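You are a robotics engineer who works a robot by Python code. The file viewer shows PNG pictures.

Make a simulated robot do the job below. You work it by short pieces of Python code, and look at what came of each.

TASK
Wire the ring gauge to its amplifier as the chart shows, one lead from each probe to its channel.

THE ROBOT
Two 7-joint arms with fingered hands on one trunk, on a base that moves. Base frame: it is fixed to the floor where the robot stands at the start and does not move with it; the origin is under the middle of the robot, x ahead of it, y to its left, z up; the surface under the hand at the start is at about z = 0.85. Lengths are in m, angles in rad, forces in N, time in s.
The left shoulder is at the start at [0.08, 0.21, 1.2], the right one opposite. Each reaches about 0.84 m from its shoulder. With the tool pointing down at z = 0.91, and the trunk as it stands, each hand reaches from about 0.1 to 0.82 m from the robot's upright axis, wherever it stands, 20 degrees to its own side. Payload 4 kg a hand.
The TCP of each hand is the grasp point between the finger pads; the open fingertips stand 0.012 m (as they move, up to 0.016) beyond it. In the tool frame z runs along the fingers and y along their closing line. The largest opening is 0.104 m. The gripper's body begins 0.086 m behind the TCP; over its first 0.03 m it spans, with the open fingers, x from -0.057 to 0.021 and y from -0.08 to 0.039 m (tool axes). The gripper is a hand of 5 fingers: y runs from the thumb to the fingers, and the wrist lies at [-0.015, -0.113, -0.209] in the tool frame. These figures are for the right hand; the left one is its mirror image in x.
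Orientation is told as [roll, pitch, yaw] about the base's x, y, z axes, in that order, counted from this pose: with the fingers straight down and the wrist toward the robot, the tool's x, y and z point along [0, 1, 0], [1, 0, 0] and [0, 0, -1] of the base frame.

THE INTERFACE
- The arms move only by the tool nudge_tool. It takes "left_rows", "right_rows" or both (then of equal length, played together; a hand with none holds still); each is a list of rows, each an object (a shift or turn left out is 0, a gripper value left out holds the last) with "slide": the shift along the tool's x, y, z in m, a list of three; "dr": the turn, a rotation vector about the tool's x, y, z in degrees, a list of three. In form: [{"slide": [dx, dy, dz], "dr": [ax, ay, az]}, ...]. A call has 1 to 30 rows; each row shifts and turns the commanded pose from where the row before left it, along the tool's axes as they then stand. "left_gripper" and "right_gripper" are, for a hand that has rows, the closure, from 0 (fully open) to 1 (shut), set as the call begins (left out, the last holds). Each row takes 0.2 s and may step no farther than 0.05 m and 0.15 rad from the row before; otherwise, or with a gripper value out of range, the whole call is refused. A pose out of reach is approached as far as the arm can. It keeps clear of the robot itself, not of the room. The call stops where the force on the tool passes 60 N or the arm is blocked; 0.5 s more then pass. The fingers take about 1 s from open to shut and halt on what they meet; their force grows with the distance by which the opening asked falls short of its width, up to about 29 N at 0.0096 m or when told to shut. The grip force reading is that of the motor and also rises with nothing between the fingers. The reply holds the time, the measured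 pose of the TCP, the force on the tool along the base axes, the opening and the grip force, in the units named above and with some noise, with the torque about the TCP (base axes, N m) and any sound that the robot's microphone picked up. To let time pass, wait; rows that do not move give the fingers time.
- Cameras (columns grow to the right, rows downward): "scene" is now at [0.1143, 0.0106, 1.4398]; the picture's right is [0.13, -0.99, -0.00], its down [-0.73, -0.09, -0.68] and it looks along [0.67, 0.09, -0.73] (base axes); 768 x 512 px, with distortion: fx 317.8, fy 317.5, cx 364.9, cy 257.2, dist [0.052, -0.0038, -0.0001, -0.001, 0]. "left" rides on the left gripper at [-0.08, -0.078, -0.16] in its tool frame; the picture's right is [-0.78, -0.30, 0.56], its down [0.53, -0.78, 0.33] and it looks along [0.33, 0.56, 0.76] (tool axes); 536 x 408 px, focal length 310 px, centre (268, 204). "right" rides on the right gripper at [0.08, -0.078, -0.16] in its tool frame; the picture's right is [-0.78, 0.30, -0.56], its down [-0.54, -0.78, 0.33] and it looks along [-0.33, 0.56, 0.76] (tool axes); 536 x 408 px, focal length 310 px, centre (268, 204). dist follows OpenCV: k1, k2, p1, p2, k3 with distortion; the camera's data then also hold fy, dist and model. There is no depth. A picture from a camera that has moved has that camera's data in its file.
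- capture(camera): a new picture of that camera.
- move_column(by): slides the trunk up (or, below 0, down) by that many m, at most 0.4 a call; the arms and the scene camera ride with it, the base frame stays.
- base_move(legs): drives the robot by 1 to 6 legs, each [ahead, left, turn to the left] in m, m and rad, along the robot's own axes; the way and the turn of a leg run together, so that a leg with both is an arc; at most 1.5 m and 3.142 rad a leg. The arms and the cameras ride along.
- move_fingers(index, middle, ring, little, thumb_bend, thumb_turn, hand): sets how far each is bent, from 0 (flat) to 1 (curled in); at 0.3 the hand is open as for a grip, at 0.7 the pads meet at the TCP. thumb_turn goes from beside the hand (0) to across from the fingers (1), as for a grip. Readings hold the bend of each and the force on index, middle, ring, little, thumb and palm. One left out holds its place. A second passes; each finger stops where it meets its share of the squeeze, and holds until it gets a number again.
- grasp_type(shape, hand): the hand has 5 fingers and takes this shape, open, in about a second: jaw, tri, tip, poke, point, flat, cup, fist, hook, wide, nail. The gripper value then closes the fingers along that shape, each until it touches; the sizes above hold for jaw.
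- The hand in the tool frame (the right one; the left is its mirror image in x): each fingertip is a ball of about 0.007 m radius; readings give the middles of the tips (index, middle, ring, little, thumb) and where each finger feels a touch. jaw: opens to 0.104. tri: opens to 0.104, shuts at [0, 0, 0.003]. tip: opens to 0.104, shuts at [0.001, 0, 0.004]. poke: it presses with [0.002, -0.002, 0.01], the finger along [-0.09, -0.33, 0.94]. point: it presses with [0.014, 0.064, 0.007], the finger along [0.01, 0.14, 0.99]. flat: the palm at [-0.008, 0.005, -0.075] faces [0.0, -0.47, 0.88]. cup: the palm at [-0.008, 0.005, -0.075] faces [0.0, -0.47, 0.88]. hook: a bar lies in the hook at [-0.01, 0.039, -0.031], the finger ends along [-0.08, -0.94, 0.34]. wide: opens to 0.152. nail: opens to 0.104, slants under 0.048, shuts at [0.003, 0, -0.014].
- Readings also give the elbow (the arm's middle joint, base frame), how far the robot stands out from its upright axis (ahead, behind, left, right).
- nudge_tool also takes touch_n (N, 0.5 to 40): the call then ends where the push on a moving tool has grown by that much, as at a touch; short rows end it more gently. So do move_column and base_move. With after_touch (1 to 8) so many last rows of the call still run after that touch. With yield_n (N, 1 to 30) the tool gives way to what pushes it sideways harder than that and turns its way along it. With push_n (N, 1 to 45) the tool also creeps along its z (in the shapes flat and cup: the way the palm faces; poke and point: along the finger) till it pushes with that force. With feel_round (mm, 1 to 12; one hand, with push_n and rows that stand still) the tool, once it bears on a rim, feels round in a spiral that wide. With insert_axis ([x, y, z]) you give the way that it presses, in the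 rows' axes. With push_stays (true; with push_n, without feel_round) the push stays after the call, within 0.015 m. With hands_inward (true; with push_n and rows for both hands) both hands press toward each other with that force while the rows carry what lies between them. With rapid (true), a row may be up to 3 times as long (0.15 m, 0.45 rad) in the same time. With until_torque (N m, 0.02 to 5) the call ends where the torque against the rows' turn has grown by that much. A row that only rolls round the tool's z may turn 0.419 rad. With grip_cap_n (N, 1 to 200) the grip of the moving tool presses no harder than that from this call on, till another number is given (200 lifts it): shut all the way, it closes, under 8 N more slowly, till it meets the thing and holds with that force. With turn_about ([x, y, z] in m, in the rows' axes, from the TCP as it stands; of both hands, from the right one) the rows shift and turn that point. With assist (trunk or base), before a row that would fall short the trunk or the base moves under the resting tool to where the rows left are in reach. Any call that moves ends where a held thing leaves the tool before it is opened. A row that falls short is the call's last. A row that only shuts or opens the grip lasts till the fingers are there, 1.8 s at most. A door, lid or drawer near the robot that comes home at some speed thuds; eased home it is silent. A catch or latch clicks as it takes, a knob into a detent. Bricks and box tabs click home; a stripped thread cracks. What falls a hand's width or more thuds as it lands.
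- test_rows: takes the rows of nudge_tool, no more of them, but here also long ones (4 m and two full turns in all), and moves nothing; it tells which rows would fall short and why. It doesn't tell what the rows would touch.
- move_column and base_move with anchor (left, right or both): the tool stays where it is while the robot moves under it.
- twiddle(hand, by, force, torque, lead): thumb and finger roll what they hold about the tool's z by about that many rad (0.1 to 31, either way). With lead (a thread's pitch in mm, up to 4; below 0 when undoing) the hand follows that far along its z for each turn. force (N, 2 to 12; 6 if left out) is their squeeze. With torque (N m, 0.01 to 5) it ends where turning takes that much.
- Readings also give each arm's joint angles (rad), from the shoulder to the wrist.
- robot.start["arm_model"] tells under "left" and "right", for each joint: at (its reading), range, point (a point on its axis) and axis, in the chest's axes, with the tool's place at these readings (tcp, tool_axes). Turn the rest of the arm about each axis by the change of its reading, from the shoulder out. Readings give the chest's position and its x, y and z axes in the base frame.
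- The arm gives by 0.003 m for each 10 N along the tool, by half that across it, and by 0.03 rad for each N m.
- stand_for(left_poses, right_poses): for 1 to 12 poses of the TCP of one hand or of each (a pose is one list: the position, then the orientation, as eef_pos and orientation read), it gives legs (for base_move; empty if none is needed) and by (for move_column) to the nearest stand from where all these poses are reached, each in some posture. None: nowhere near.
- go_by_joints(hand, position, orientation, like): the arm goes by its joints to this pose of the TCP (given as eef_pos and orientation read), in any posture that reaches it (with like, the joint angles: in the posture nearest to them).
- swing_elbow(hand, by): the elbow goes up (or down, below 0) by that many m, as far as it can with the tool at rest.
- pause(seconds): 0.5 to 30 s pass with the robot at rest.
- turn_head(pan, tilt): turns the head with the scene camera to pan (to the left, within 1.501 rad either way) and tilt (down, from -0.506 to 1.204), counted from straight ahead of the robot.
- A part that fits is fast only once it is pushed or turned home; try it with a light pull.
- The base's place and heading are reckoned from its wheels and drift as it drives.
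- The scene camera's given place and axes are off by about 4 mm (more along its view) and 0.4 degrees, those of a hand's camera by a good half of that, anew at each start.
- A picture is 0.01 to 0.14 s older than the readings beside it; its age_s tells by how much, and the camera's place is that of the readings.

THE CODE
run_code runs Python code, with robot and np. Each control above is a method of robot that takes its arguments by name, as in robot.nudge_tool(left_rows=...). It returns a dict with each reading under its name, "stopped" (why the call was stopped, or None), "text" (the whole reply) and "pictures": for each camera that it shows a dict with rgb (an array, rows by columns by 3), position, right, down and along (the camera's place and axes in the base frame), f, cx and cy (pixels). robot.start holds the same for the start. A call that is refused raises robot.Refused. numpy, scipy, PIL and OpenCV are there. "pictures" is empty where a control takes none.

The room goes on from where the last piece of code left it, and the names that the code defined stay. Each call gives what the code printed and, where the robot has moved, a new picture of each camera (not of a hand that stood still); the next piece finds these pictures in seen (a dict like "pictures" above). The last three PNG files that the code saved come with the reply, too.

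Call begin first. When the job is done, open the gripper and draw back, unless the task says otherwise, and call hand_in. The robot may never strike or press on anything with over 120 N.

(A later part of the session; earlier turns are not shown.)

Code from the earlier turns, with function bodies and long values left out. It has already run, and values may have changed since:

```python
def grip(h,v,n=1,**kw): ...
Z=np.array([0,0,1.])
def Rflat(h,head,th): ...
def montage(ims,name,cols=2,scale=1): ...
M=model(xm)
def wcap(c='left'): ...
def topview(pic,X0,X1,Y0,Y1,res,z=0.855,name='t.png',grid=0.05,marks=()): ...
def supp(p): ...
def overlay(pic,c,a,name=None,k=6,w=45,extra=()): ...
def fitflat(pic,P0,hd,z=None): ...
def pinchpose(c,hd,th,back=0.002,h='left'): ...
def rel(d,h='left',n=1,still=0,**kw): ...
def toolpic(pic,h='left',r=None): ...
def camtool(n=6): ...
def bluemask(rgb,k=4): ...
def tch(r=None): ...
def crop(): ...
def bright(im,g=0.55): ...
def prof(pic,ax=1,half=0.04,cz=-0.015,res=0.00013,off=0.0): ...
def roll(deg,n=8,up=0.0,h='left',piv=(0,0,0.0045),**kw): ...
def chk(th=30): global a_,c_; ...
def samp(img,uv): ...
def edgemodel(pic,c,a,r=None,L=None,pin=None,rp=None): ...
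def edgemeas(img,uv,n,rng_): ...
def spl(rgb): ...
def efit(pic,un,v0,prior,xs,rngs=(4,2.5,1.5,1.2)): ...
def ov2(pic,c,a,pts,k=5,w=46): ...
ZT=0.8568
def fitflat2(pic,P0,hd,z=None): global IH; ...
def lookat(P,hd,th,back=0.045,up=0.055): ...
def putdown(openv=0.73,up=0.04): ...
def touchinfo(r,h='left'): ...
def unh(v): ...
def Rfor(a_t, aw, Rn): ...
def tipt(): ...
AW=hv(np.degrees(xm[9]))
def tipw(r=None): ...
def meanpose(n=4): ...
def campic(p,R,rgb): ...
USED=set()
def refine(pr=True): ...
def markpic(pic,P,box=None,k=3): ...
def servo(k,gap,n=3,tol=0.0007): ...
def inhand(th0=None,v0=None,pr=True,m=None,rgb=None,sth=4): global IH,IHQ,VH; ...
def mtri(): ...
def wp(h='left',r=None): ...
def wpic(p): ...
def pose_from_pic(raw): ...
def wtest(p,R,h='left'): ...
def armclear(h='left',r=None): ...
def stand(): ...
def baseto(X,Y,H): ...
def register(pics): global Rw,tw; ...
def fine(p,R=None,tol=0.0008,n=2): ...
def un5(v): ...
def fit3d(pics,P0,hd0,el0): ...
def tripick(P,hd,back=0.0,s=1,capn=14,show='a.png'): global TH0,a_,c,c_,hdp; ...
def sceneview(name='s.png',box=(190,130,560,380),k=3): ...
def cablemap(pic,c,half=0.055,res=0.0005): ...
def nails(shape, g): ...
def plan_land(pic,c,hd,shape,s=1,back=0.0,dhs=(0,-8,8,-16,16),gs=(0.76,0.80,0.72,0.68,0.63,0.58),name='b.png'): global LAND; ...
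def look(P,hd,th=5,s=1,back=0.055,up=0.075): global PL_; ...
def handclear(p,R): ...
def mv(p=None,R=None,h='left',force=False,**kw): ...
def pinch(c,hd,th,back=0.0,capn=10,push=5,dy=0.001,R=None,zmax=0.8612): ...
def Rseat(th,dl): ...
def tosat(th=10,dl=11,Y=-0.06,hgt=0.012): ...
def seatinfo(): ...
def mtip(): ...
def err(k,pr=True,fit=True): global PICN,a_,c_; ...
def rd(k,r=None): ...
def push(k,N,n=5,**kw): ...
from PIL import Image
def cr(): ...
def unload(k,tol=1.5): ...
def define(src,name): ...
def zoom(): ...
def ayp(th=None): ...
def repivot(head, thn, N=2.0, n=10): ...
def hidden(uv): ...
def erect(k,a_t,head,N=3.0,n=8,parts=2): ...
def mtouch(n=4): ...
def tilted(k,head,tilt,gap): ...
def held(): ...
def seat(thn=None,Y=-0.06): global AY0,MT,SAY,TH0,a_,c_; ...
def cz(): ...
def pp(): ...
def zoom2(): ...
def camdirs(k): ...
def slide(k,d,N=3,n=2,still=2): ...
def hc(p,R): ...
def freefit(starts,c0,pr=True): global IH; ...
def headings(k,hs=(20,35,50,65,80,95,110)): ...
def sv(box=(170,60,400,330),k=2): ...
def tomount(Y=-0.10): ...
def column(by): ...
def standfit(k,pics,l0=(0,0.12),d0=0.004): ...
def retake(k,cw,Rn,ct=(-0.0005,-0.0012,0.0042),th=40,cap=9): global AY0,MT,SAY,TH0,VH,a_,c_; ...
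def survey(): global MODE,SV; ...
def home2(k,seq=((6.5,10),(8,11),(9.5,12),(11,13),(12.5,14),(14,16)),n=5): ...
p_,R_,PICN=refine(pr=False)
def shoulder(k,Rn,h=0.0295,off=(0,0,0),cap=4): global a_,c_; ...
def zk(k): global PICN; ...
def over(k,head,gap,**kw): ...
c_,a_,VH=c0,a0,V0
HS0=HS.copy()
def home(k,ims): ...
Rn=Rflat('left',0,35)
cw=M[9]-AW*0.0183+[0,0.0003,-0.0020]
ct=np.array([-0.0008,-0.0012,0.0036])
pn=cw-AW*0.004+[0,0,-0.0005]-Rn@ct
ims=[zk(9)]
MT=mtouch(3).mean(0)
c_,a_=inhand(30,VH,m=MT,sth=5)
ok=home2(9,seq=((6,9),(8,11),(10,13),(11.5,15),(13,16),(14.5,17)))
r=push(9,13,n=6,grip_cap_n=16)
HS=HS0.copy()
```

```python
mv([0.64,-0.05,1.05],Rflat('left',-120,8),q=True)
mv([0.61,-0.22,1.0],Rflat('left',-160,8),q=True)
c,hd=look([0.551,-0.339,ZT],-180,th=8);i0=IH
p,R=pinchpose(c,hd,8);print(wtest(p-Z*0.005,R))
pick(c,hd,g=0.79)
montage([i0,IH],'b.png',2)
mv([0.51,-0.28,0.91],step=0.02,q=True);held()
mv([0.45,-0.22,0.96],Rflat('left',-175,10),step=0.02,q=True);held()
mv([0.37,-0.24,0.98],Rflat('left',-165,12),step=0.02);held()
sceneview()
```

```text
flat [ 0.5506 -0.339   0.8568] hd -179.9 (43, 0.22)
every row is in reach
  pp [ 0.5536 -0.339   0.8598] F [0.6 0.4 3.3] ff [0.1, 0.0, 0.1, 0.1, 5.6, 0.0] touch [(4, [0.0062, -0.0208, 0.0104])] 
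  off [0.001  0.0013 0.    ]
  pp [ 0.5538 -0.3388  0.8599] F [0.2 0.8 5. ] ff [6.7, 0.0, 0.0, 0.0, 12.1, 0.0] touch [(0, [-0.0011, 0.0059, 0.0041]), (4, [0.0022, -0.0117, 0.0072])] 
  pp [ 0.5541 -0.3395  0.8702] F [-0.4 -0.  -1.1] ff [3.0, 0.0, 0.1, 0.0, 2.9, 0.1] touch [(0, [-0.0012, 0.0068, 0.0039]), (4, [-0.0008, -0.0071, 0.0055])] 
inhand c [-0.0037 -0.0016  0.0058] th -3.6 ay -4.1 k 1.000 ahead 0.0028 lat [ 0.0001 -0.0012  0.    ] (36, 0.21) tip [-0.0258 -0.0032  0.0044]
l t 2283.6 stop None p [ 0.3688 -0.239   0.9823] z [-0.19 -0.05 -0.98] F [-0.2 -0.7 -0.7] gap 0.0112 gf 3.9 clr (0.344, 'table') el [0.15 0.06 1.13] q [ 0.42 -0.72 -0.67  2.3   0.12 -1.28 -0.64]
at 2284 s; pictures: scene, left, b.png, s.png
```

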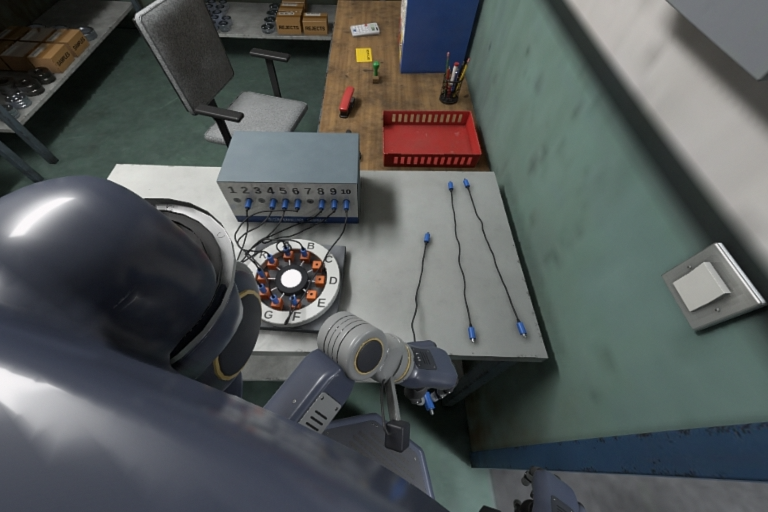

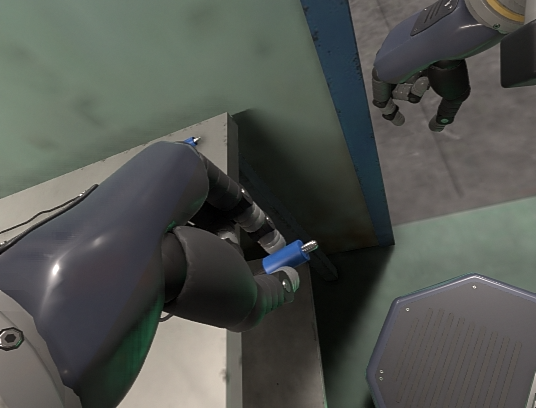

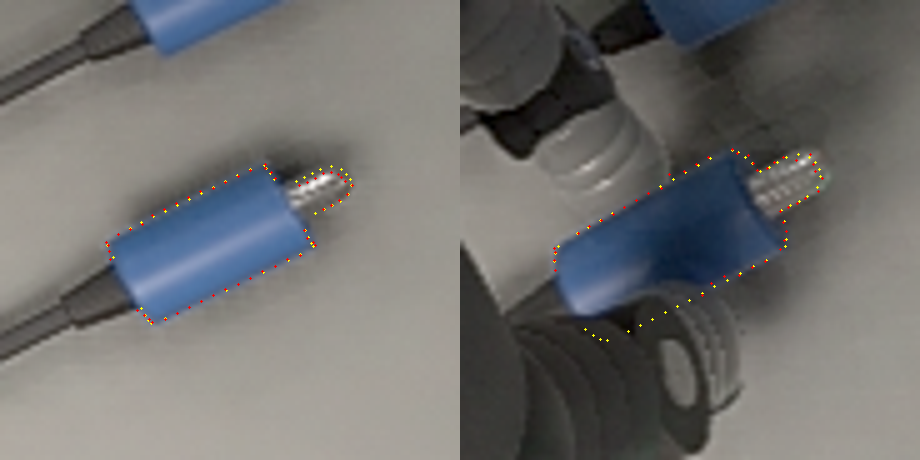

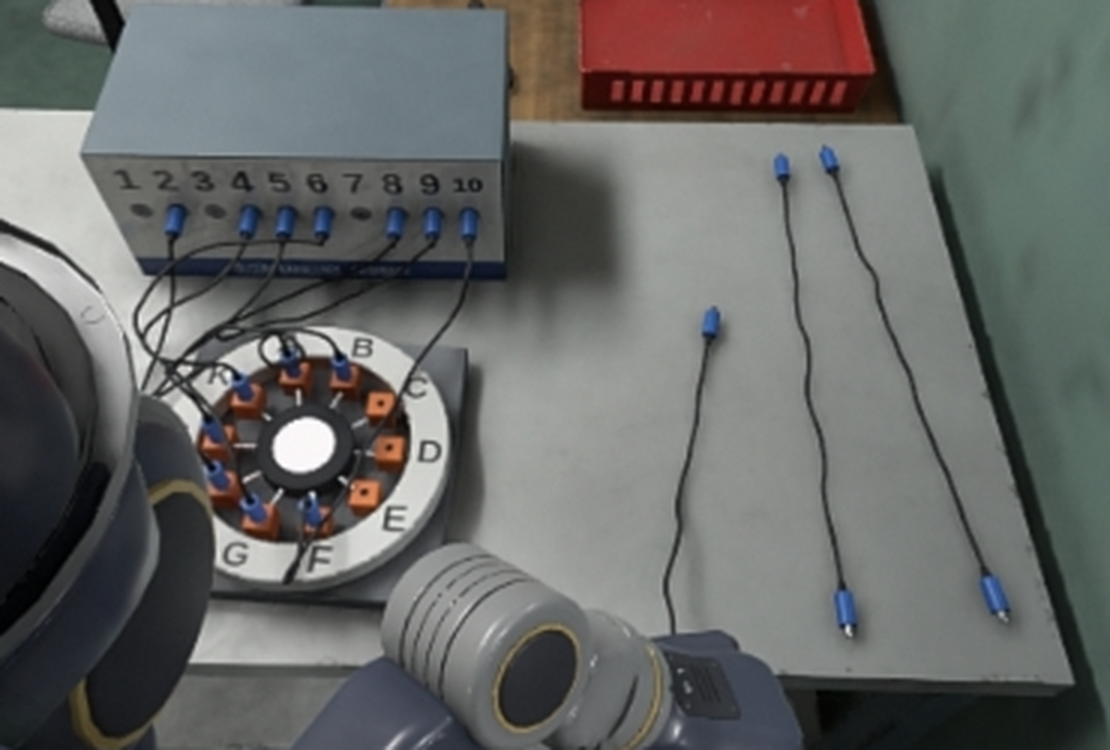

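```python
mv([0.52,-0.19,1.06],Rflat('left',-135,10),step=0.025,q=True);held()
mv([0.68,-0.11,1.06],Rflat('left',-100,10),step=0.025,q=True);held()
mv([0.79,-0.06,1.045],Rflat('left',-90,10),step=0.025,q=True);held();tch()
seatedge(43,-0.055)
headings('C',(35,50,65,80,95,110))
```

```text
t 2292.3 gap 0.0108 ff [3.0, 0.1, 0.0, 0.0, 2.9, 0.0] touch [(0, [-0.0014, 0.0057, 0.0033]), (4, [-0.0014, -0.0073, 0.0043])] tips [-0.0007, 0.0109, 0.0036] [-0.001, -0.0134, 0.0034] F [ 0.4 -0.4 -0.1]
inhand c [-0.0038 -0.0019  0.0065] th -6.9 ay -1.0 k 1.000 ahead 0.0000 lat [-0.0001 -0.0003  0.0007] (32, 0.14) tip [-0.0258 -0.0023  0.0039]
  pp [ 0.8587 -0.0509  1.02  ] F [-0.1 -0.3  0.2] ff [2.9, 0.1, 0.0, 0.0, 2.9, 0.0] touch [(0, [-0.0018, 0.0056, 0.0052]), (4, [0.0007, -0.0078, 0.005])] stopped in row 7 (left hand): the force on the tool changed by as much as was asked; the c
  pp [ 0.858  -0.0504  1.0189] F [ 0.3 -0.5  1.9] ff [3.5, 0.0, 0.0, 0.0, 3.0, 0.1] touch [(0, [-0.0013, 0.0058, 0.0057]), (4, [0.0006, -0.0075, 0.0049])] 
  pp [ 0.8571 -0.0506  1.0193] F [ 0.  -1.6  1.2] ff [3.5, 0.0, 0.1, 0.0, 3.0, 0.0] touch [(0, [-0.0007, 0.0057, 0.0047]), (4, [-0.0001, -0.008, 0.004])] 
  pp [ 0.8571 -0.0506  1.0187] F [-0.8 -0.   1. ] ff [3.6, 0.0, 0.0, 0.0, 3.2, 0.0] touch [(0, [0.0001, 0.0062, 0.0049]), (4, [0.0006, -0.0082, 0.0035])] 
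  pp [ 0.8578 -0.0494  1.0194] F [ 0.4 -1.3  1.8] ff [2.9, 0.0, 0.0, 0.1, 2.6, 0.0] touch [(0, [-0.0013, 0.0064, 0.0047]), (4, [-0.0005, -0.0081, 0.0035])] 
inhand c [-0.003  -0.0031  0.0064] th 42.0 ay 2.0 k 1.001 ahead 0.0027 lat [-0.0003 -0.002  -0.0002] (39, 0.17) tip [-0.0195 -0.0024  0.0213]
  plug at [ 0.8547 -0.0537  1.0186] [ 0.0279 -0.9994  0.0215]
  pp [ 0.8605 -0.048   1.0179] F [-0.3  0.1  2.8] ff [3.9, 0.0, 0.1, 0.1, 3.2, 0.0] touch [(0, [-0.0008, 0.0056, 0.0049]), (4, [-0.0013, -0.0085, 0.0041])] 
  pp [ 0.8597 -0.0493  1.0168] F [ 0.1 -0.   4.7] ff [5.5, 0.1, 0.0, 0.1, 3.1, 0.1] touch [(0, [-0.0003, 0.0082, 0.0064]), (4, [-0.0007, -0.0075, 0.0024])] 
  pp [ 0.8598 -0.0494  1.0166] F [0.2 0.3 6.5] ff [8.7, 0.1, 0.1, 0.1, 3.1, 0.0] touch [(0, [0.0004, 0.0101, 0.0081]), (4, [-0.0016, -0.0078, 0.003])] 
  t 2307.7 gap 0.0089 ff [3.6, 0.0, 0.0, 0.0, 3.7, 0.1] touch [(0, [-0.001, 0.0058, 0.0042]), (4, [0.0, -0.0081, 0.0038])] tips [-0.0007, 0.0109, 0.0036] [0.0002, -0.0145, 0.0028] F [0.1 0.1 0.9]
MT [-0.0005 -0.001   0.0035] [-0.0003 -0.0015  0.0036]
inhand c [-0.0033 -0.0017  0.0075] th 40.6 ay 2.1 k 0.999 ahead 0.0047 lat [ 0.0008 -0.0009  0.001 ] (34, 0.24) tip [-0.0201 -0.0009  0.0219]
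35 [(0.0407, 'plate', 'iDIP'), (0.0435, 'plugF', 'tMP'), (0.0457, 'plugB', 'tIP')] [(0.03, 0.21, 'chart')]
50 [(0.0407, 'plate', 'iDIP'), (0.0502, 'plugB', 'iDIP'), (0.0522, 'plugF', 'tMP')] [(0.12, 0.2, 'chart')]
65 [(0.0407, 'plate', 'iDIP'), (0.0446, 'plugB', 'iDIP'), (0.0607, 'table', 'iDIP')] [(0.76, 0.22, 'table')]
80 [(0.0379, 'plugB', 'iDIP'), (0.0407, 'plate', 'iDIP'), (0.0607, 'table', 'iDIP')] [(0.59, 0.22, 'table')]
95 [(0.0304, 'plugB', 'iDIP'), (0.0407, 'plate', 'iDIP'), (0.0607, 'table', 'iDIP')] [(0.44, 0.21, 'table')]
110 [(0.0222, 'plugB', 'iDIP'), (0.0407, 'plate', 'iDIP'), (0.0607, 'table', 'iDIP')] [(0.32, 0.21, 'table')]
at 2309 s; pictures: scene, left, b.png
```

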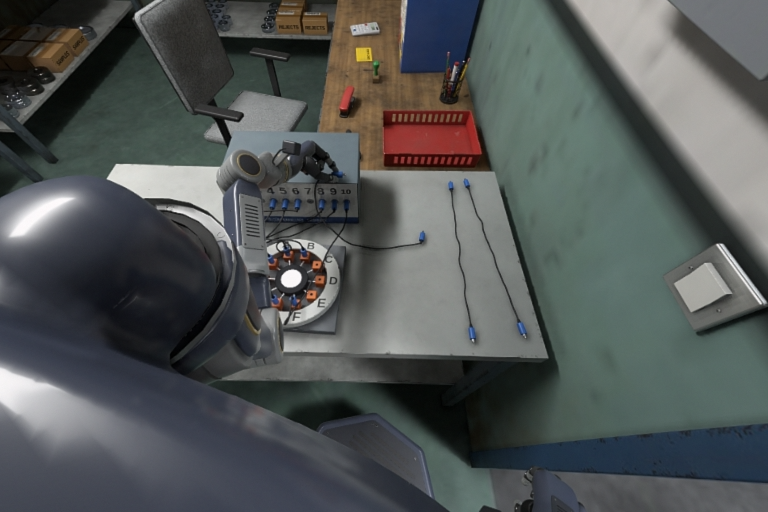

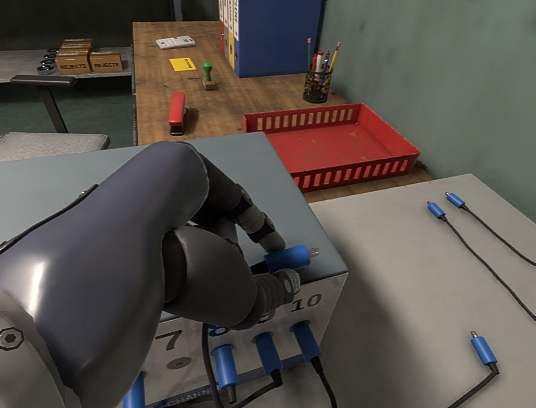

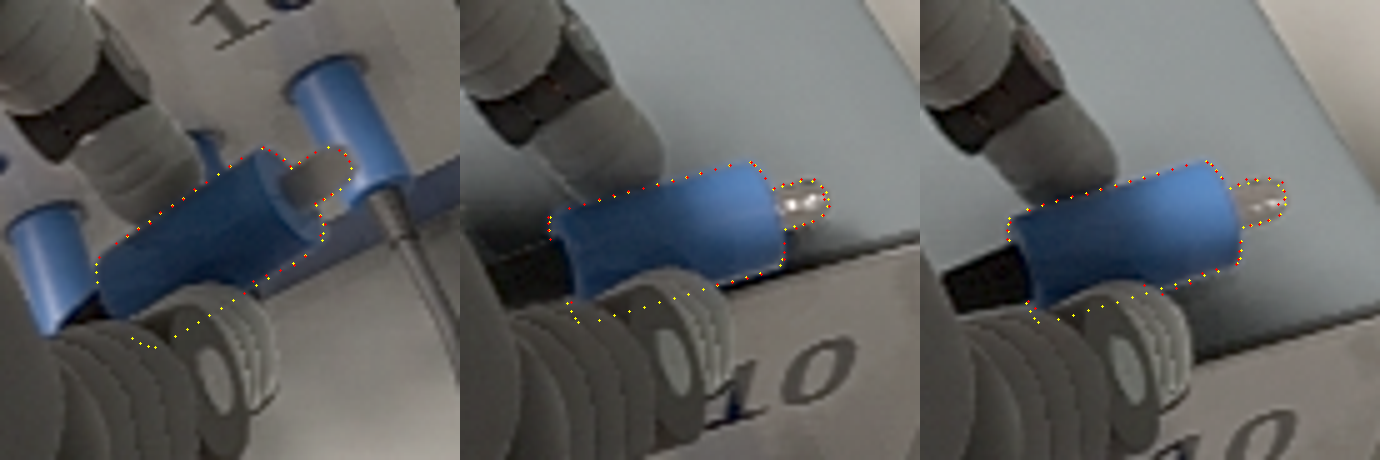

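```python
r=grip('left',1.0,n=2,grip_cap_n=7.5);tch()
toprobe('C',92,via=[0.68,-0.02,1.02])
```

```text
t 2309.7 gap 0.0089 ff [3.6, 0.0, 0.0, 0.1, 3.8, 0.0] touch [(0, [-0.0012, 0.0063, 0.0033]), (4, [-0.0008, -0.0076, 0.0028])] tips [-0.0007, 0.0109, 0.0036] [0.0002, -0.0145, 0.0028] F [ 0.2 -0.  -0.3]
l t 2317.4 stop None p [ 0.6877 -0.0092  0.9664] z [-0.05  0.76 -0.65] F [ 0.2  0.6 -0.2] gap 0.009 gf 4.3 clr (0.224, 'table') el [0.36 0.03 1.05] q [ 0.58  0.04 -0.66  1.71 -0.97 -1.62  0.27]
  t 2318.6 gap 0.009 ff [4.4, 0.0, 0.0, 0.0, 4.5, 0.0] touch [(0, [0.001, 0.0076, 0.0043]), (4, [0.0002, -0.0073, 0.003])] tips [-0.0007, 0.0109, 0.0036] [0.0001, -0.0121, 0.0022] F [-0.3 -0.3 -0.4]
refine ['C', 'D', 'E'] [ 0.0013 -0.0015 -0.0003 -0.0004 -0.0015  0.0002] res 0.15
  tip-hole mm [ 1.8 -0.1 41.3] axis [ 0.02   0.013 -1.   ] th 41.5 ay 3.2 (28, 0.4) by readings [ 0.8  0.5 41.2]
at 2319 s; pictures: scene, left, b.png
```

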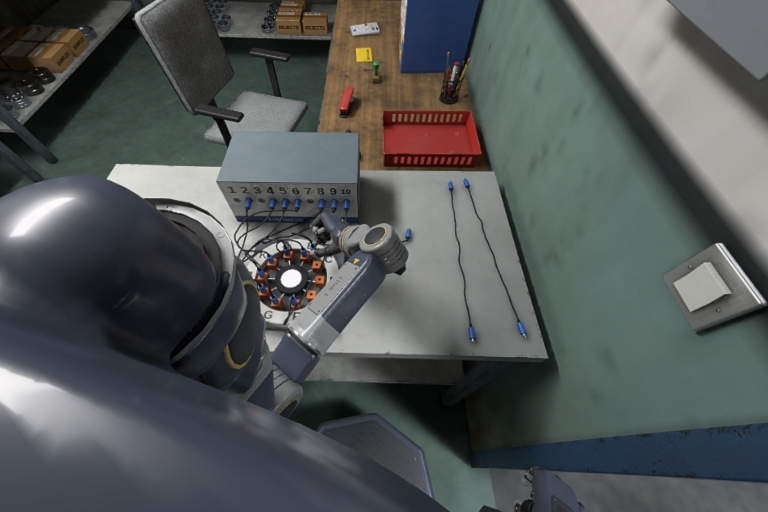

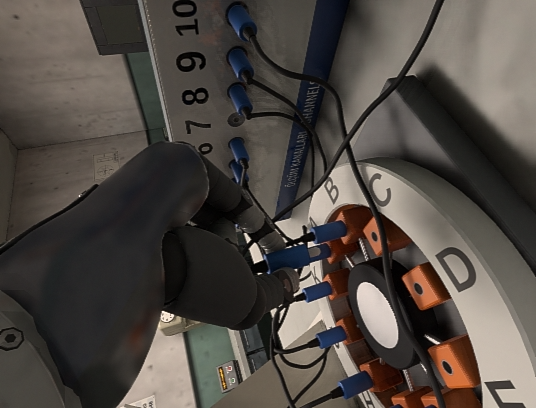

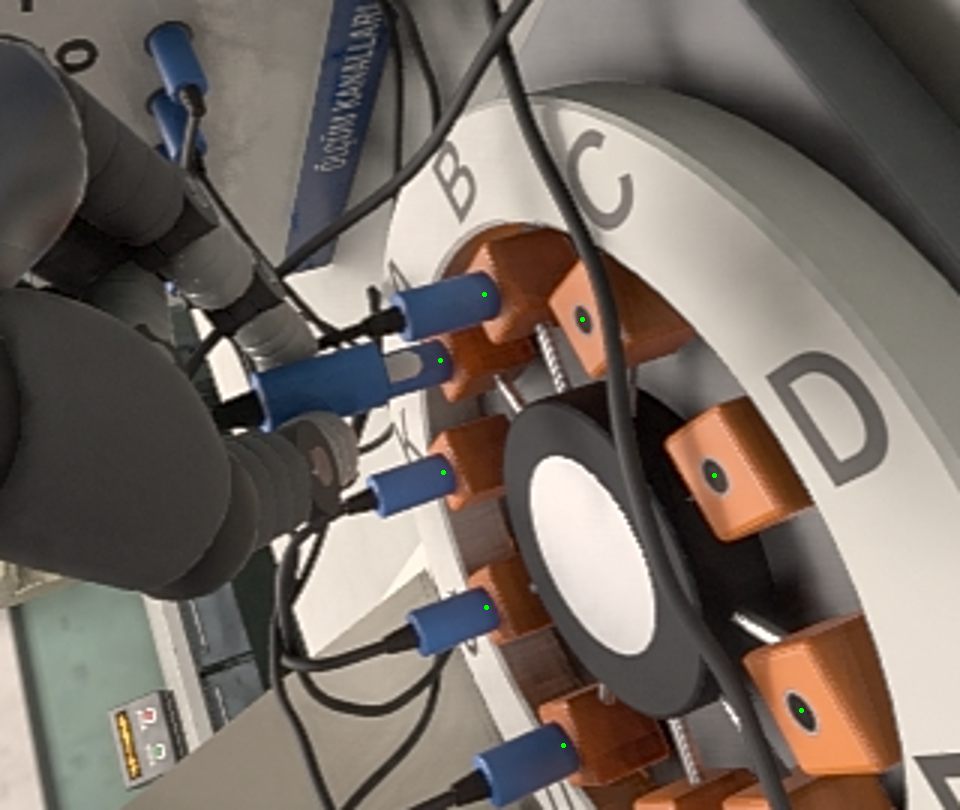

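```python
TH0=41;SAY=1.5
p,R=over('C',92,0.014);mv(p,R,step=0.01,q=True);held();MT=mtouch(3).mean(0);e=errn('C',2);ims=[zoomk('C')]
R=wp()[1];rel(-(e-Z*0.006),n=3,still=2);e=errn('C',2);ims.append(zoomk('C'))
rel(-(e-Z*0.004)*0.9,n=2,still=2);e=errn('C',2);ims.append(zoomk('C'));ims.append(IH[50:410])
Image.fromarray(np.hstack(ims)).save('b.png')
```

```text
e [-0.4 -2.1 11.8] th,ay [[38.7, 0.4], [38.5, 0.3]] (32, 0.24) axis [-0.04 -0.05 -1.  ]
  e [-0.4 -1.4  6.9] th,ay [[37.1, 0.3], [36.6, 0.4]] (35, 0.19) axis [-0.04 -0.09 -1.  ]
  e [0.9 0.5 4.8] th,ay [[37.3, 0.8], [36.4, 0.3]] (34, 0.25) axis [-0.04 -0.09 -1.  ]
at 2322 s; pictures: scene, left, b.png
```

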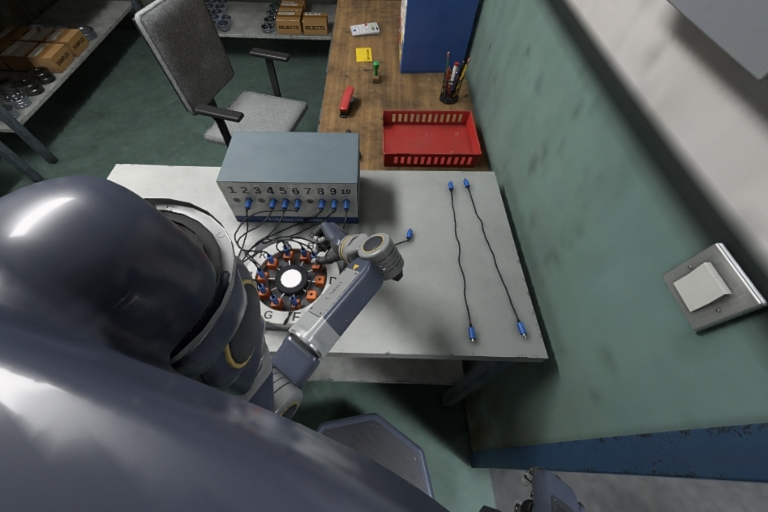

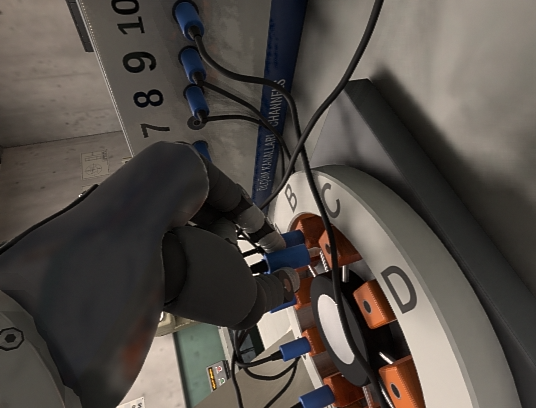

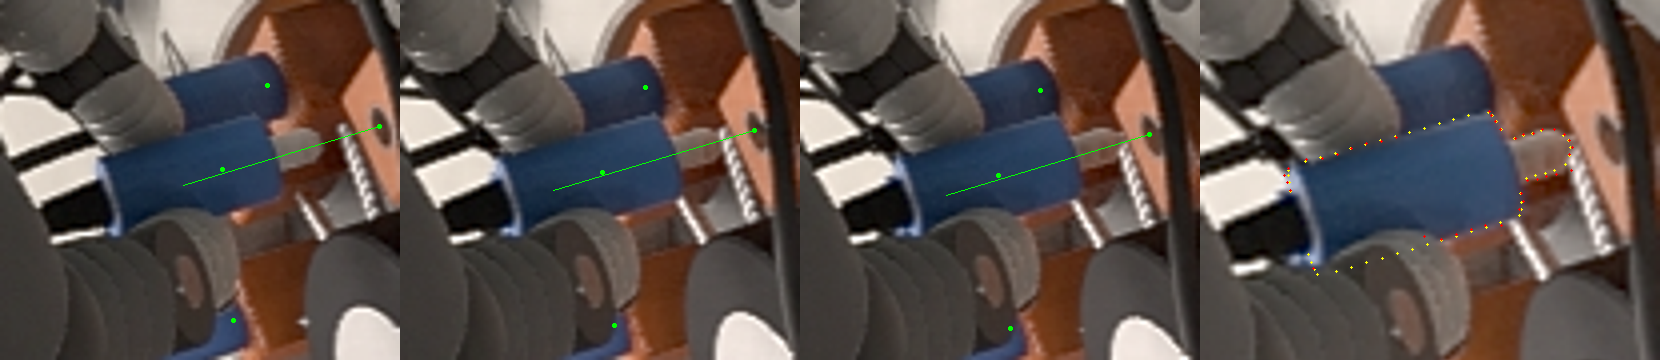

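```python
TH0=39.5
rel([-0.0006,-0.0007,0],n=2,still=1);ims=[]
o,v,u=enter('C',ims)
if o[2]>0.0008:
    o=sink('C',ims)
Image.fromarray(np.hstack(ims)).save('b.png');tch()
```

```text
rd [-0.5 -0.2 -1.2] F [-0.3  0.1  1. ] ff 4.6 4.6 tips [-0.0007, 0.0109, 0.0036] [0.0001, -0.0121, 0.0022]  []
  middle: view 1.3 across 0.9 depth 1.6 mm; lean across -2.2, th 42.1 (34, 0.27)
  rd [ 1.1 -1.  -2.4] F [0.5 0.4 3.2] ff 9.1 8.9 tips [-0.001, 0.0106, 0.0036] [0.001, -0.0125, 0.003]  []
  middle: view 2.3 across 1.2 depth 2.3 mm; lean across -2.8, th 43.9 (26, 0.22)
  rd [-0.9 -1.7 -3.1] F [1.6 0.5 4.1] ff 9.4 8.6 tips [-0.001, 0.0106, 0.0036] [-0.0011, -0.013, 0.0029]  []
  rd [-1.1 -2.  -3.6] F [0.8 0.6 4.2] ff 9.5 8.7 tips [-0.001, 0.0106, 0.0036] [-0.0011, -0.013, 0.0029]  []
  middle: view -1.4 across 0.4 depth 0.4 mm; lean across 0.4, th 40.6 (25, 0.27)
  rd [-1.2 -1.1 -3.5] F [1.1 0.3 3.4] ff 9.5 8.7 tips [-0.001, 0.0106, 0.0036] [-0.0011, -0.013, 0.0029]  []
  rd [-1.3 -0.8 -2.8] F [1.  0.3 4.4] ff 9.7 8.7 tips [-0.001, 0.0106, 0.0036] [-0.0011, -0.013, 0.0029]  []
  middle: view 1.5 across -0.3 depth 4.2 mm; lean across 0.8, th 39.0 (24, 0.26)
  t 2331.2 gap 0.0081 ff [9.7, 0.0, 0.1, 0.0, 8.7, 0.0] touch [(0, [-0.0009, 0.0064, 0.0048]), (4, [-0.0007, -0.0081, 0.0036])] tips [-0.001, 0.0106, 0.0036] [-0.0011, -0.013, 0.0029] F [1.  0.3 4.4]
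at 2331 s; pictures: scene, left, b.png
```

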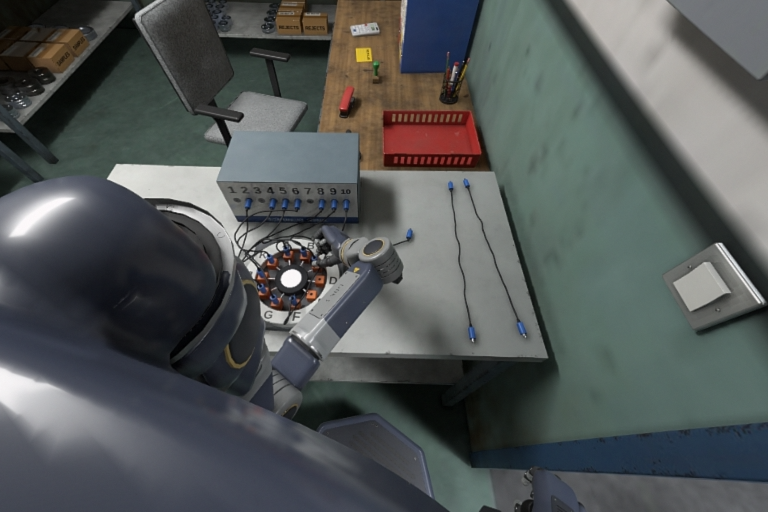

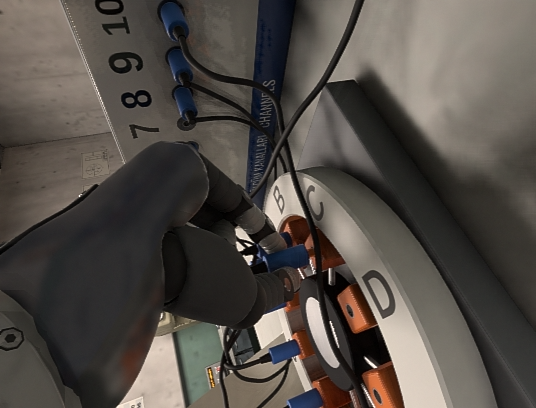

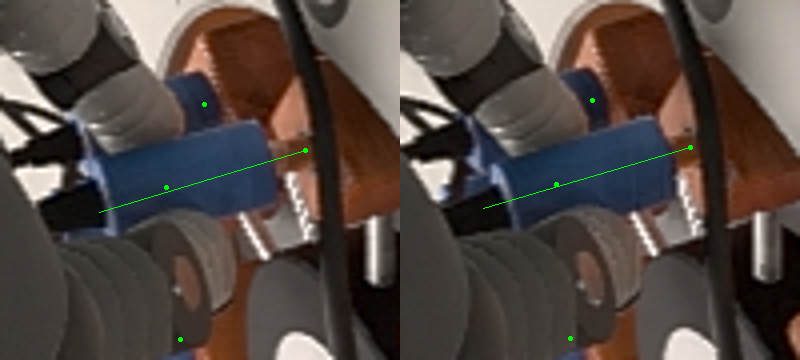

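```python
ims=[];ok=home('C',ims);print(ok);tch()
if ok: r=push('C',12,n=5)
Image.fromarray(zk('C')).save('b.png')
```

```text
rd [-1.8 -0.3 -4.3] F [1.2 0.1 5.4] ff 10.4 9.7 tips [-0.0015, 0.0113, 0.0037] [0.0003, -0.0131, 0.003]  []
  rd [-1.2 -0.5 -4.1] F [0.8 0.1 7.5] ff 11.0 10.6 tips [-0.0015, 0.0113, 0.0037] [0.0003, -0.0131, 0.003]  []
  rd [-1.3 -0.4 -4.2] F [ 1.  -0.   9.6] ff 12.7 11.7 tips [-0.0017, 0.0111, 0.0034] [-0.0007, -0.0117, 0.0026]  []
  rd [-2.  -0.4 -6.2] F [ 0.4  0.1 10.4] ff 12.5 12.8 tips [-0.0004, 0.0114, 0.004] [-0.0007, -0.0117, 0.0026]  []
  rd [-1.3 -1.8 -9.2] F [ 0.1 -0.2  9. ] ff 13.2 14.6 tips [-0.0009, 0.0095, 0.0041] [-0.0005, -0.013, 0.0032]  [('heard', 'snap')]
     ['heard: snap']
True
  t 2337.4 gap 0.0081 ff [13.2, 0.1, 0.0, 0.1, 14.6, 0.1] touch [(0, [-0.0008, 0.0062, 0.0036]), (4, [0.0, -0.0075, 0.0028])] tips [-0.0009, 0.0095, 0.0041] [-0.0005, -0.013, 0.0032] F [ 0.1 -0.2  9. ]
  rd [-1.5 -2.  -9.5] F [-0.1 -0.3 11.3] ff 13.7 14.2 tips [-0.0009, 0.0095, 0.0041] [-0.0011, -0.0119, 0.0029]  []
at 2339 s; pictures: scene, left, b.png
```

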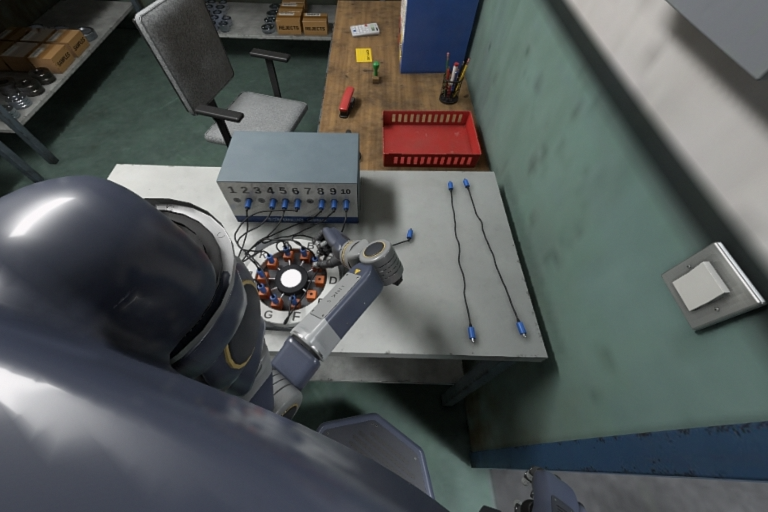

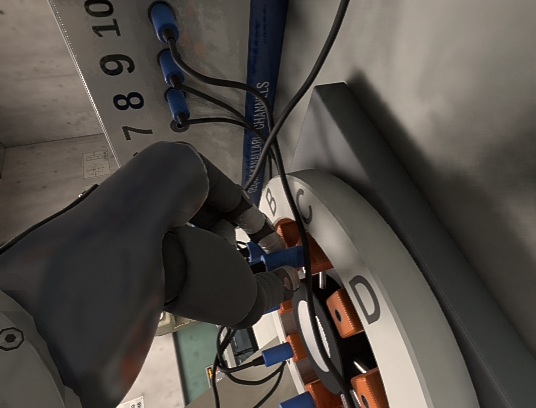

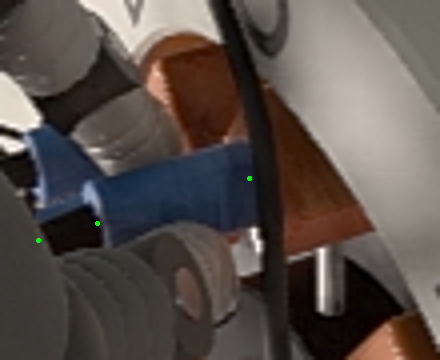

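```python
letgo('C',0.80)
mv([0.68,0.0,1.05],Rflat('left',-95,-10),q=True);grip('left',0.76,n=1)
p_,R_,SV=refine();topview(SV,0.52,0.90,-0.30,0.22,0.0006,z=0.89,name='t.png')
mv([0.73,-0.15,1.02],Rflat('left',-50,10),q=True)
mv([0.755,-0.24,0.95],Rflat('left',-10,8),q=True);P1=wcap()
c,hd=fitflat2(P1,[0.815,-0.243,ZT],-10)
Image.fromarray(IH).save('b.png')
p,R=pinchpose(c,hd,8);print(wtest(p-Z*0.005,R))
```

```text
rd [-2.1 -5.9 -7.7] F [ 1.4 -8.9 -1. ] ff 12.6 11.5 tips [-0.0021, 0.0051, 0.0019] [-0.0011, -0.0065, 0.0008]  []
  t 2348.3 gap 0.0198 ff [0.0, 0.0, 0.0, 0.0, 0.1, 0.1] touch [] tips [-0.0004, 0.018, 0.004] [0.0006, -0.0181, 0.0032] F [-0.7 -0.6 -0.6]
refine ['D', 'E', 7] [ 0.0006  0.     -0.0002 -0.0001 -0.0006  0.0009] res 0.11
flat [ 0.814  -0.25    0.8568] hd -12.7 (48, 0.09)
every row is in reach
at 2357 s; pictures: scene, left, t.png, b.png
```

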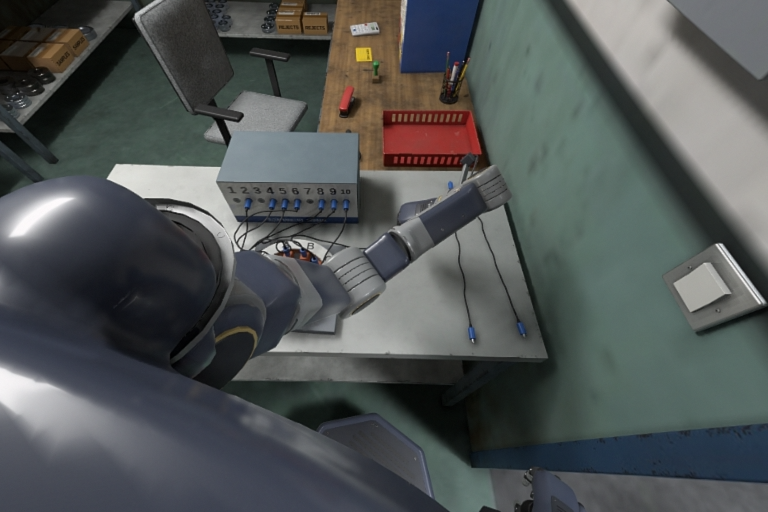

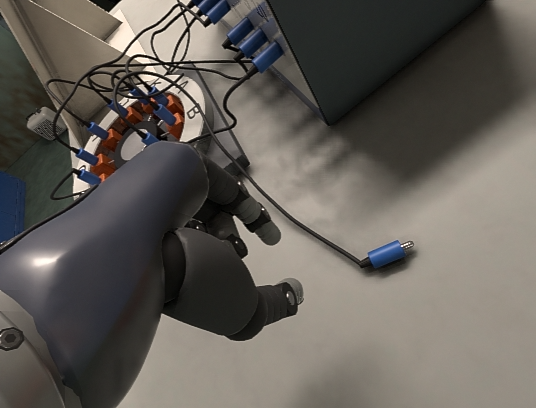

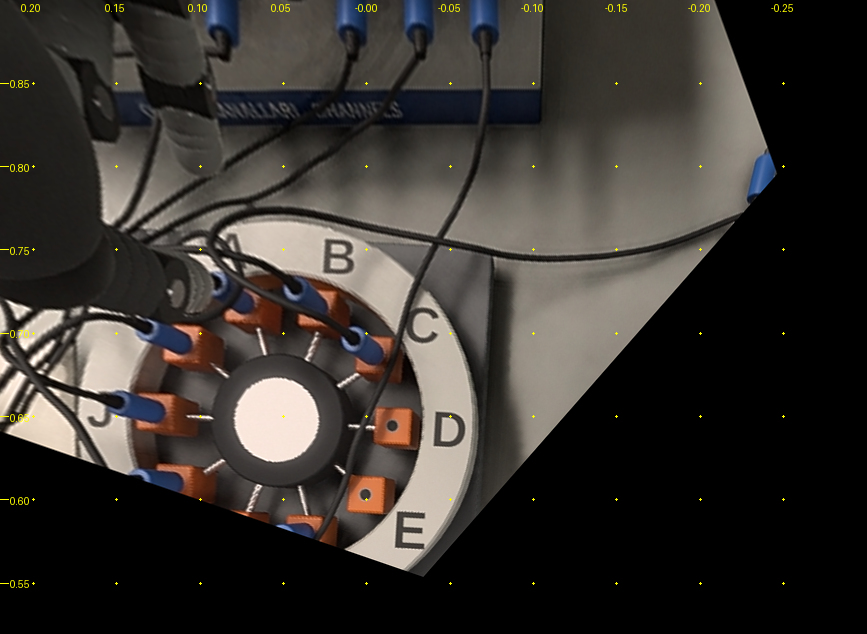

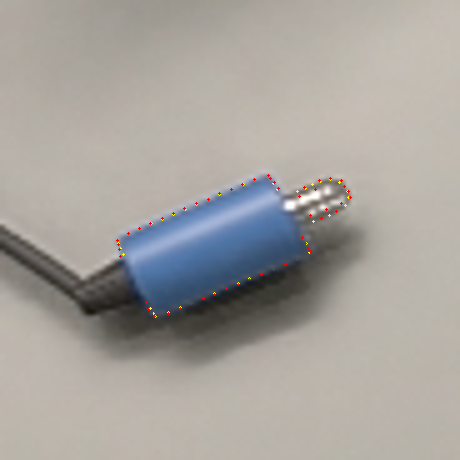

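```python
def letgo(k,openv=0.78):
    USED.add(k);aw=axisk(k)
    rel(-aw*0.002,n=2,grip_cap_n=7);unload(k);grip('left',openv,n=3);R=wp()[1]
    if isinstance(k,str):
        rel(-R[:,2]*0.03+Z*0.004,n=3);rel([0,0,0.07],n=3)
    else:
        rel(-R[:,2]*0.035,n=3);rel([-0.02,0,0.04],n=3)
    tch()
pick(c,hd,g=0.76);i0=IH
tomount(-0.02)
seatedge(37,0.0)
```

```text
pp [ 0.814  -0.2485  0.8592] F [-0.5  0.   4.6] ff [2.0, 0.0, 0.0, 0.1, 3.9, 0.0] touch [(0, [0.0023, 0.0207, 0.012]), (4, [0.0057, -0.0219, 0.0106])] 
  off [ 0.0018 -0.0003  0.    ]
  pp [ 0.8125 -0.2477  0.8589] F [0.  0.7 5.5] ff [6.1, 0.0, 0.0, 0.0, 6.9, 0.1] touch [(0, [0.0004, 0.0066, 0.0068]), (4, [0.0019, -0.0115, 0.0067])] 
  pp [ 0.8141 -0.2472  0.8709] F [ 0.1 -0.1 -0.2] ff [7.6, 0.1, 0.0, 0.0, 7.5, 0.0] touch [(0, [-0.0011, 0.0056, 0.0043]), (4, [-0.0004, -0.0084, 0.0034])] 
inhand c [ 0.     -0.0019  0.0069] th 9.6 ay -3.5 k 0.999 ahead -0.0004 lat [ 0.0002 -0.0007  0.0009] (36, 0.1) tip [-0.0218 -0.0033  0.0106]
inhand c [-0.0007 -0.0021  0.0068] th 3.7 ay -2.8 k 1.000 ahead 0.0008 lat [-0.     -0.0001 -0.0001] (32, 0.14) tip [-0.0229 -0.0032  0.0082]
  pp [0.8582 0.0008 1.0204] F [-1.1  0.5  1.7] ff [3.5, 0.1, 0.0, 0.0, 3.6, 0.0] touch [(0, [-0.0002, 0.0066, 0.0047]), (4, [0.0006, -0.0077, 0.004])] stopped in row 9 (left hand): the force on the tool changed by as much as was asked; the c
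  pp [0.8577 0.0007 1.0201] F [0.6 0.1 2.1] ff [3.8, 0.0, 0.0, 0.0, 3.6, 0.1] touch [(0, [-0.0006, 0.0054, 0.0055]), (4, [0.0005, -0.008, 0.0043])] 
  pp [0.8574 0.0024 1.0189] F [-0.6 -0.9  1.5] ff [4.0, 0.0, 0.1, 0.1, 3.6, 0.1] touch [(0, [0.0, 0.0053, 0.0044]), (4, [-0.0005, -0.0078, 0.0035])] 
  pp [0.8573 0.0024 1.0187] F [0.2 0.1 1.6] ff [4.0, 0.1, 0.0, 0.0, 3.5, 0.0] touch [(0, [0.0004, 0.0055, 0.0045]), (4, [0.0001, -0.0079, 0.0045])] 
inhand c [-0.0002 -0.0028  0.0051] th 39.2 ay -1.5 k 1.001 ahead -0.0004 lat [ 0.0001 -0.0016 -0.    ] (35, 0.13) tip [-0.0174 -0.0034  0.0191]
  plug at [0.8548 0.0011 1.017 ] [-0.0225 -0.9988 -0.0434]
  pp [0.8579 0.0016 1.0171] F [-0.6 -0.3  2.7] ff [4.5, 0.0, 0.0, 0.1, 3.9, 0.0] touch [(0, [-0.0001, 0.0056, 0.0053]), (4, [0.0001, -0.0086, 0.0046])] 
  pp [0.8578 0.0016 1.0161] F [-0.5 -0.5  5.1] ff [6.2, 0.1, 0.0, 0.0, 4.4, 0.0] touch [(0, [-0.0001, 0.0082, 0.0065]), (4, [-0.0002, -0.0076, 0.0041])] 
  t 2385.5 gap 0.0072 ff [7.2, 0.0, 0.0, 0.1, 7.4, 0.0] touch [(0, [0.0, 0.0061, 0.005]), (4, [0.0016, -0.0082, 0.0043])] tips [-0.0015, 0.0096, 0.0048] [0.001, -0.0139, 0.0034] F [0.  0.1 0.5]
MT [ 0.0002 -0.0014  0.0045] [-0.0009 -0.002   0.0043]
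inhand c [ 0.0002 -0.0024  0.0064] th 38.0 ay -3.0 k 0.999 ahead 0.0012 lat [ 0.0009 -0.0009  0.0011] (35, 0.19) tip [-0.0173 -0.0035  0.02  ]
at 2387 s; pictures: scene, left, b.png
```

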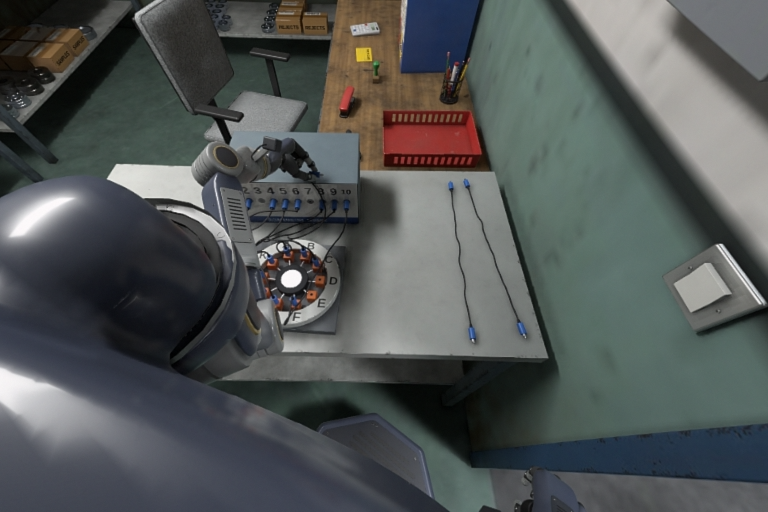

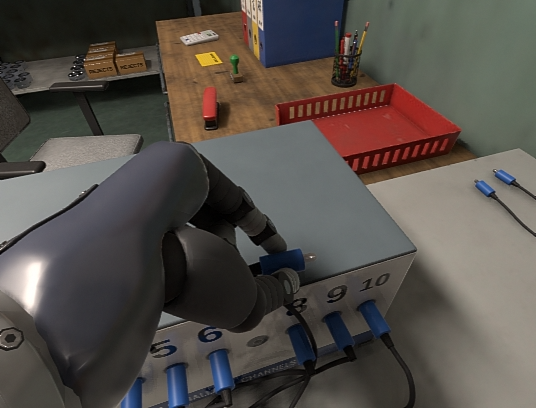

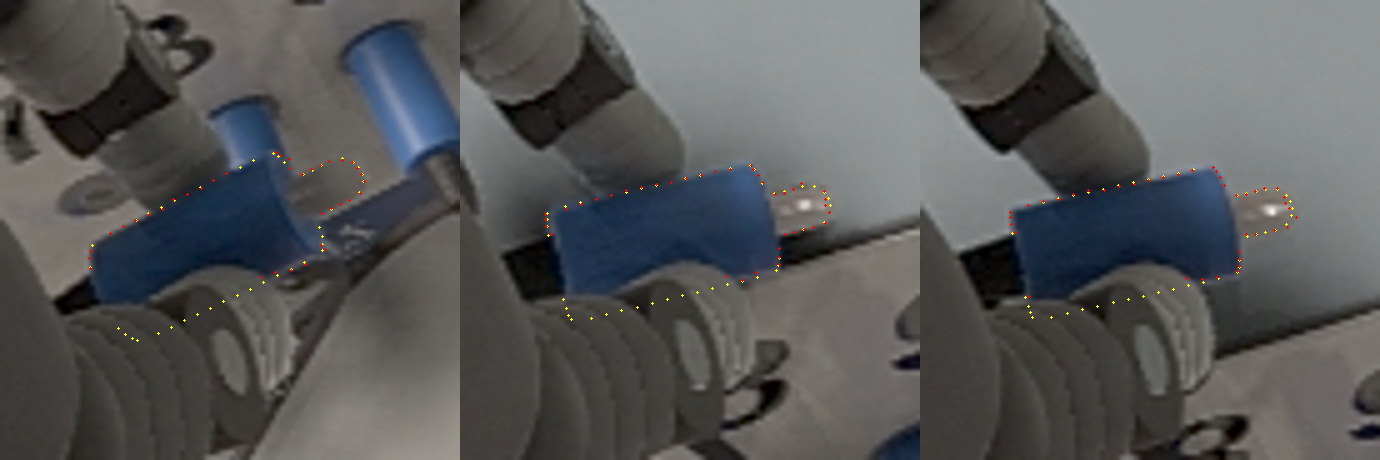

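```python
MODE='s';ROLL=-4;HS[0,1]=0.024;HS[11,1]=-0.031
p,R=over(1,0,0.035);print(handclear(p,R)[:3],handclear(p+AW*0.044,R)[:3])
mv([0.80,0.01,1.07],q=True);held()
mv([0.80,0.12,1.20],Rflat('left',-45,20),step=0.025,q=True);held()
mv([0.815,0.22,1.16],Rflat('left',-20,25),step=0.025,q=True);held()
mv([0.81,0.225,1.05],Rflat('left',-5,30),step=0.025,q=True);held()
mv([0.795,0.218,0.99],Rflat('left',0,35),step=0.02,q=True);held()
mv(*over(1,0,0.03)); MT=mtouch(3).mean(0); tch(); err(1)
Image.fromarray(markpic(PICN,[M[j] for j in range(1,11)],box=(220,150,460,400))).save('b.png')
```

```text
[(0.0248, 'chart', 'heel2'), (0.029, 'plug2', 'tIP'), (0.0574, 'amp', 'iDIP')] [(0.0047, 'plug2', 'tIP'), (0.0134, 'amp', 'iDIP'), (0.048, 'chart', 'wrist')]
l t 2397.7 stop None p [0.7949 0.2167 0.9502] z [ 0.62 -0.03 -0.79] F [-1.2 -0.6 -0.7] gap 0.0072 gf 7.0 clr (0.102, 'chart') el [0.38 0.02 1.05] q [ 1.    0.14 -0.1   1.59 -0.49 -1.05  1.67]
  t 2399.4 gap 0.0072 ff [7.1, 0.1, 0.0, 0.0, 7.1, 0.0] touch [(0, [-0.0002, 0.0046, 0.0054]), (4, [-0.0005, -0.0081, 0.0041])] tips [-0.0015, 0.0096, 0.0048] [-0.0002, -0.0141, 0.003] F [-0.1  0.3 -0.8]
  tip-hole mm [-31.6  -0.3   3.1] axis [ 0.999 -0.013  0.029] th 36.3 ay -3.8 (38, 0.16) by readings [-32.   -2.3   3.1]
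at 2399 s; pictures: scene, left, b.png
```

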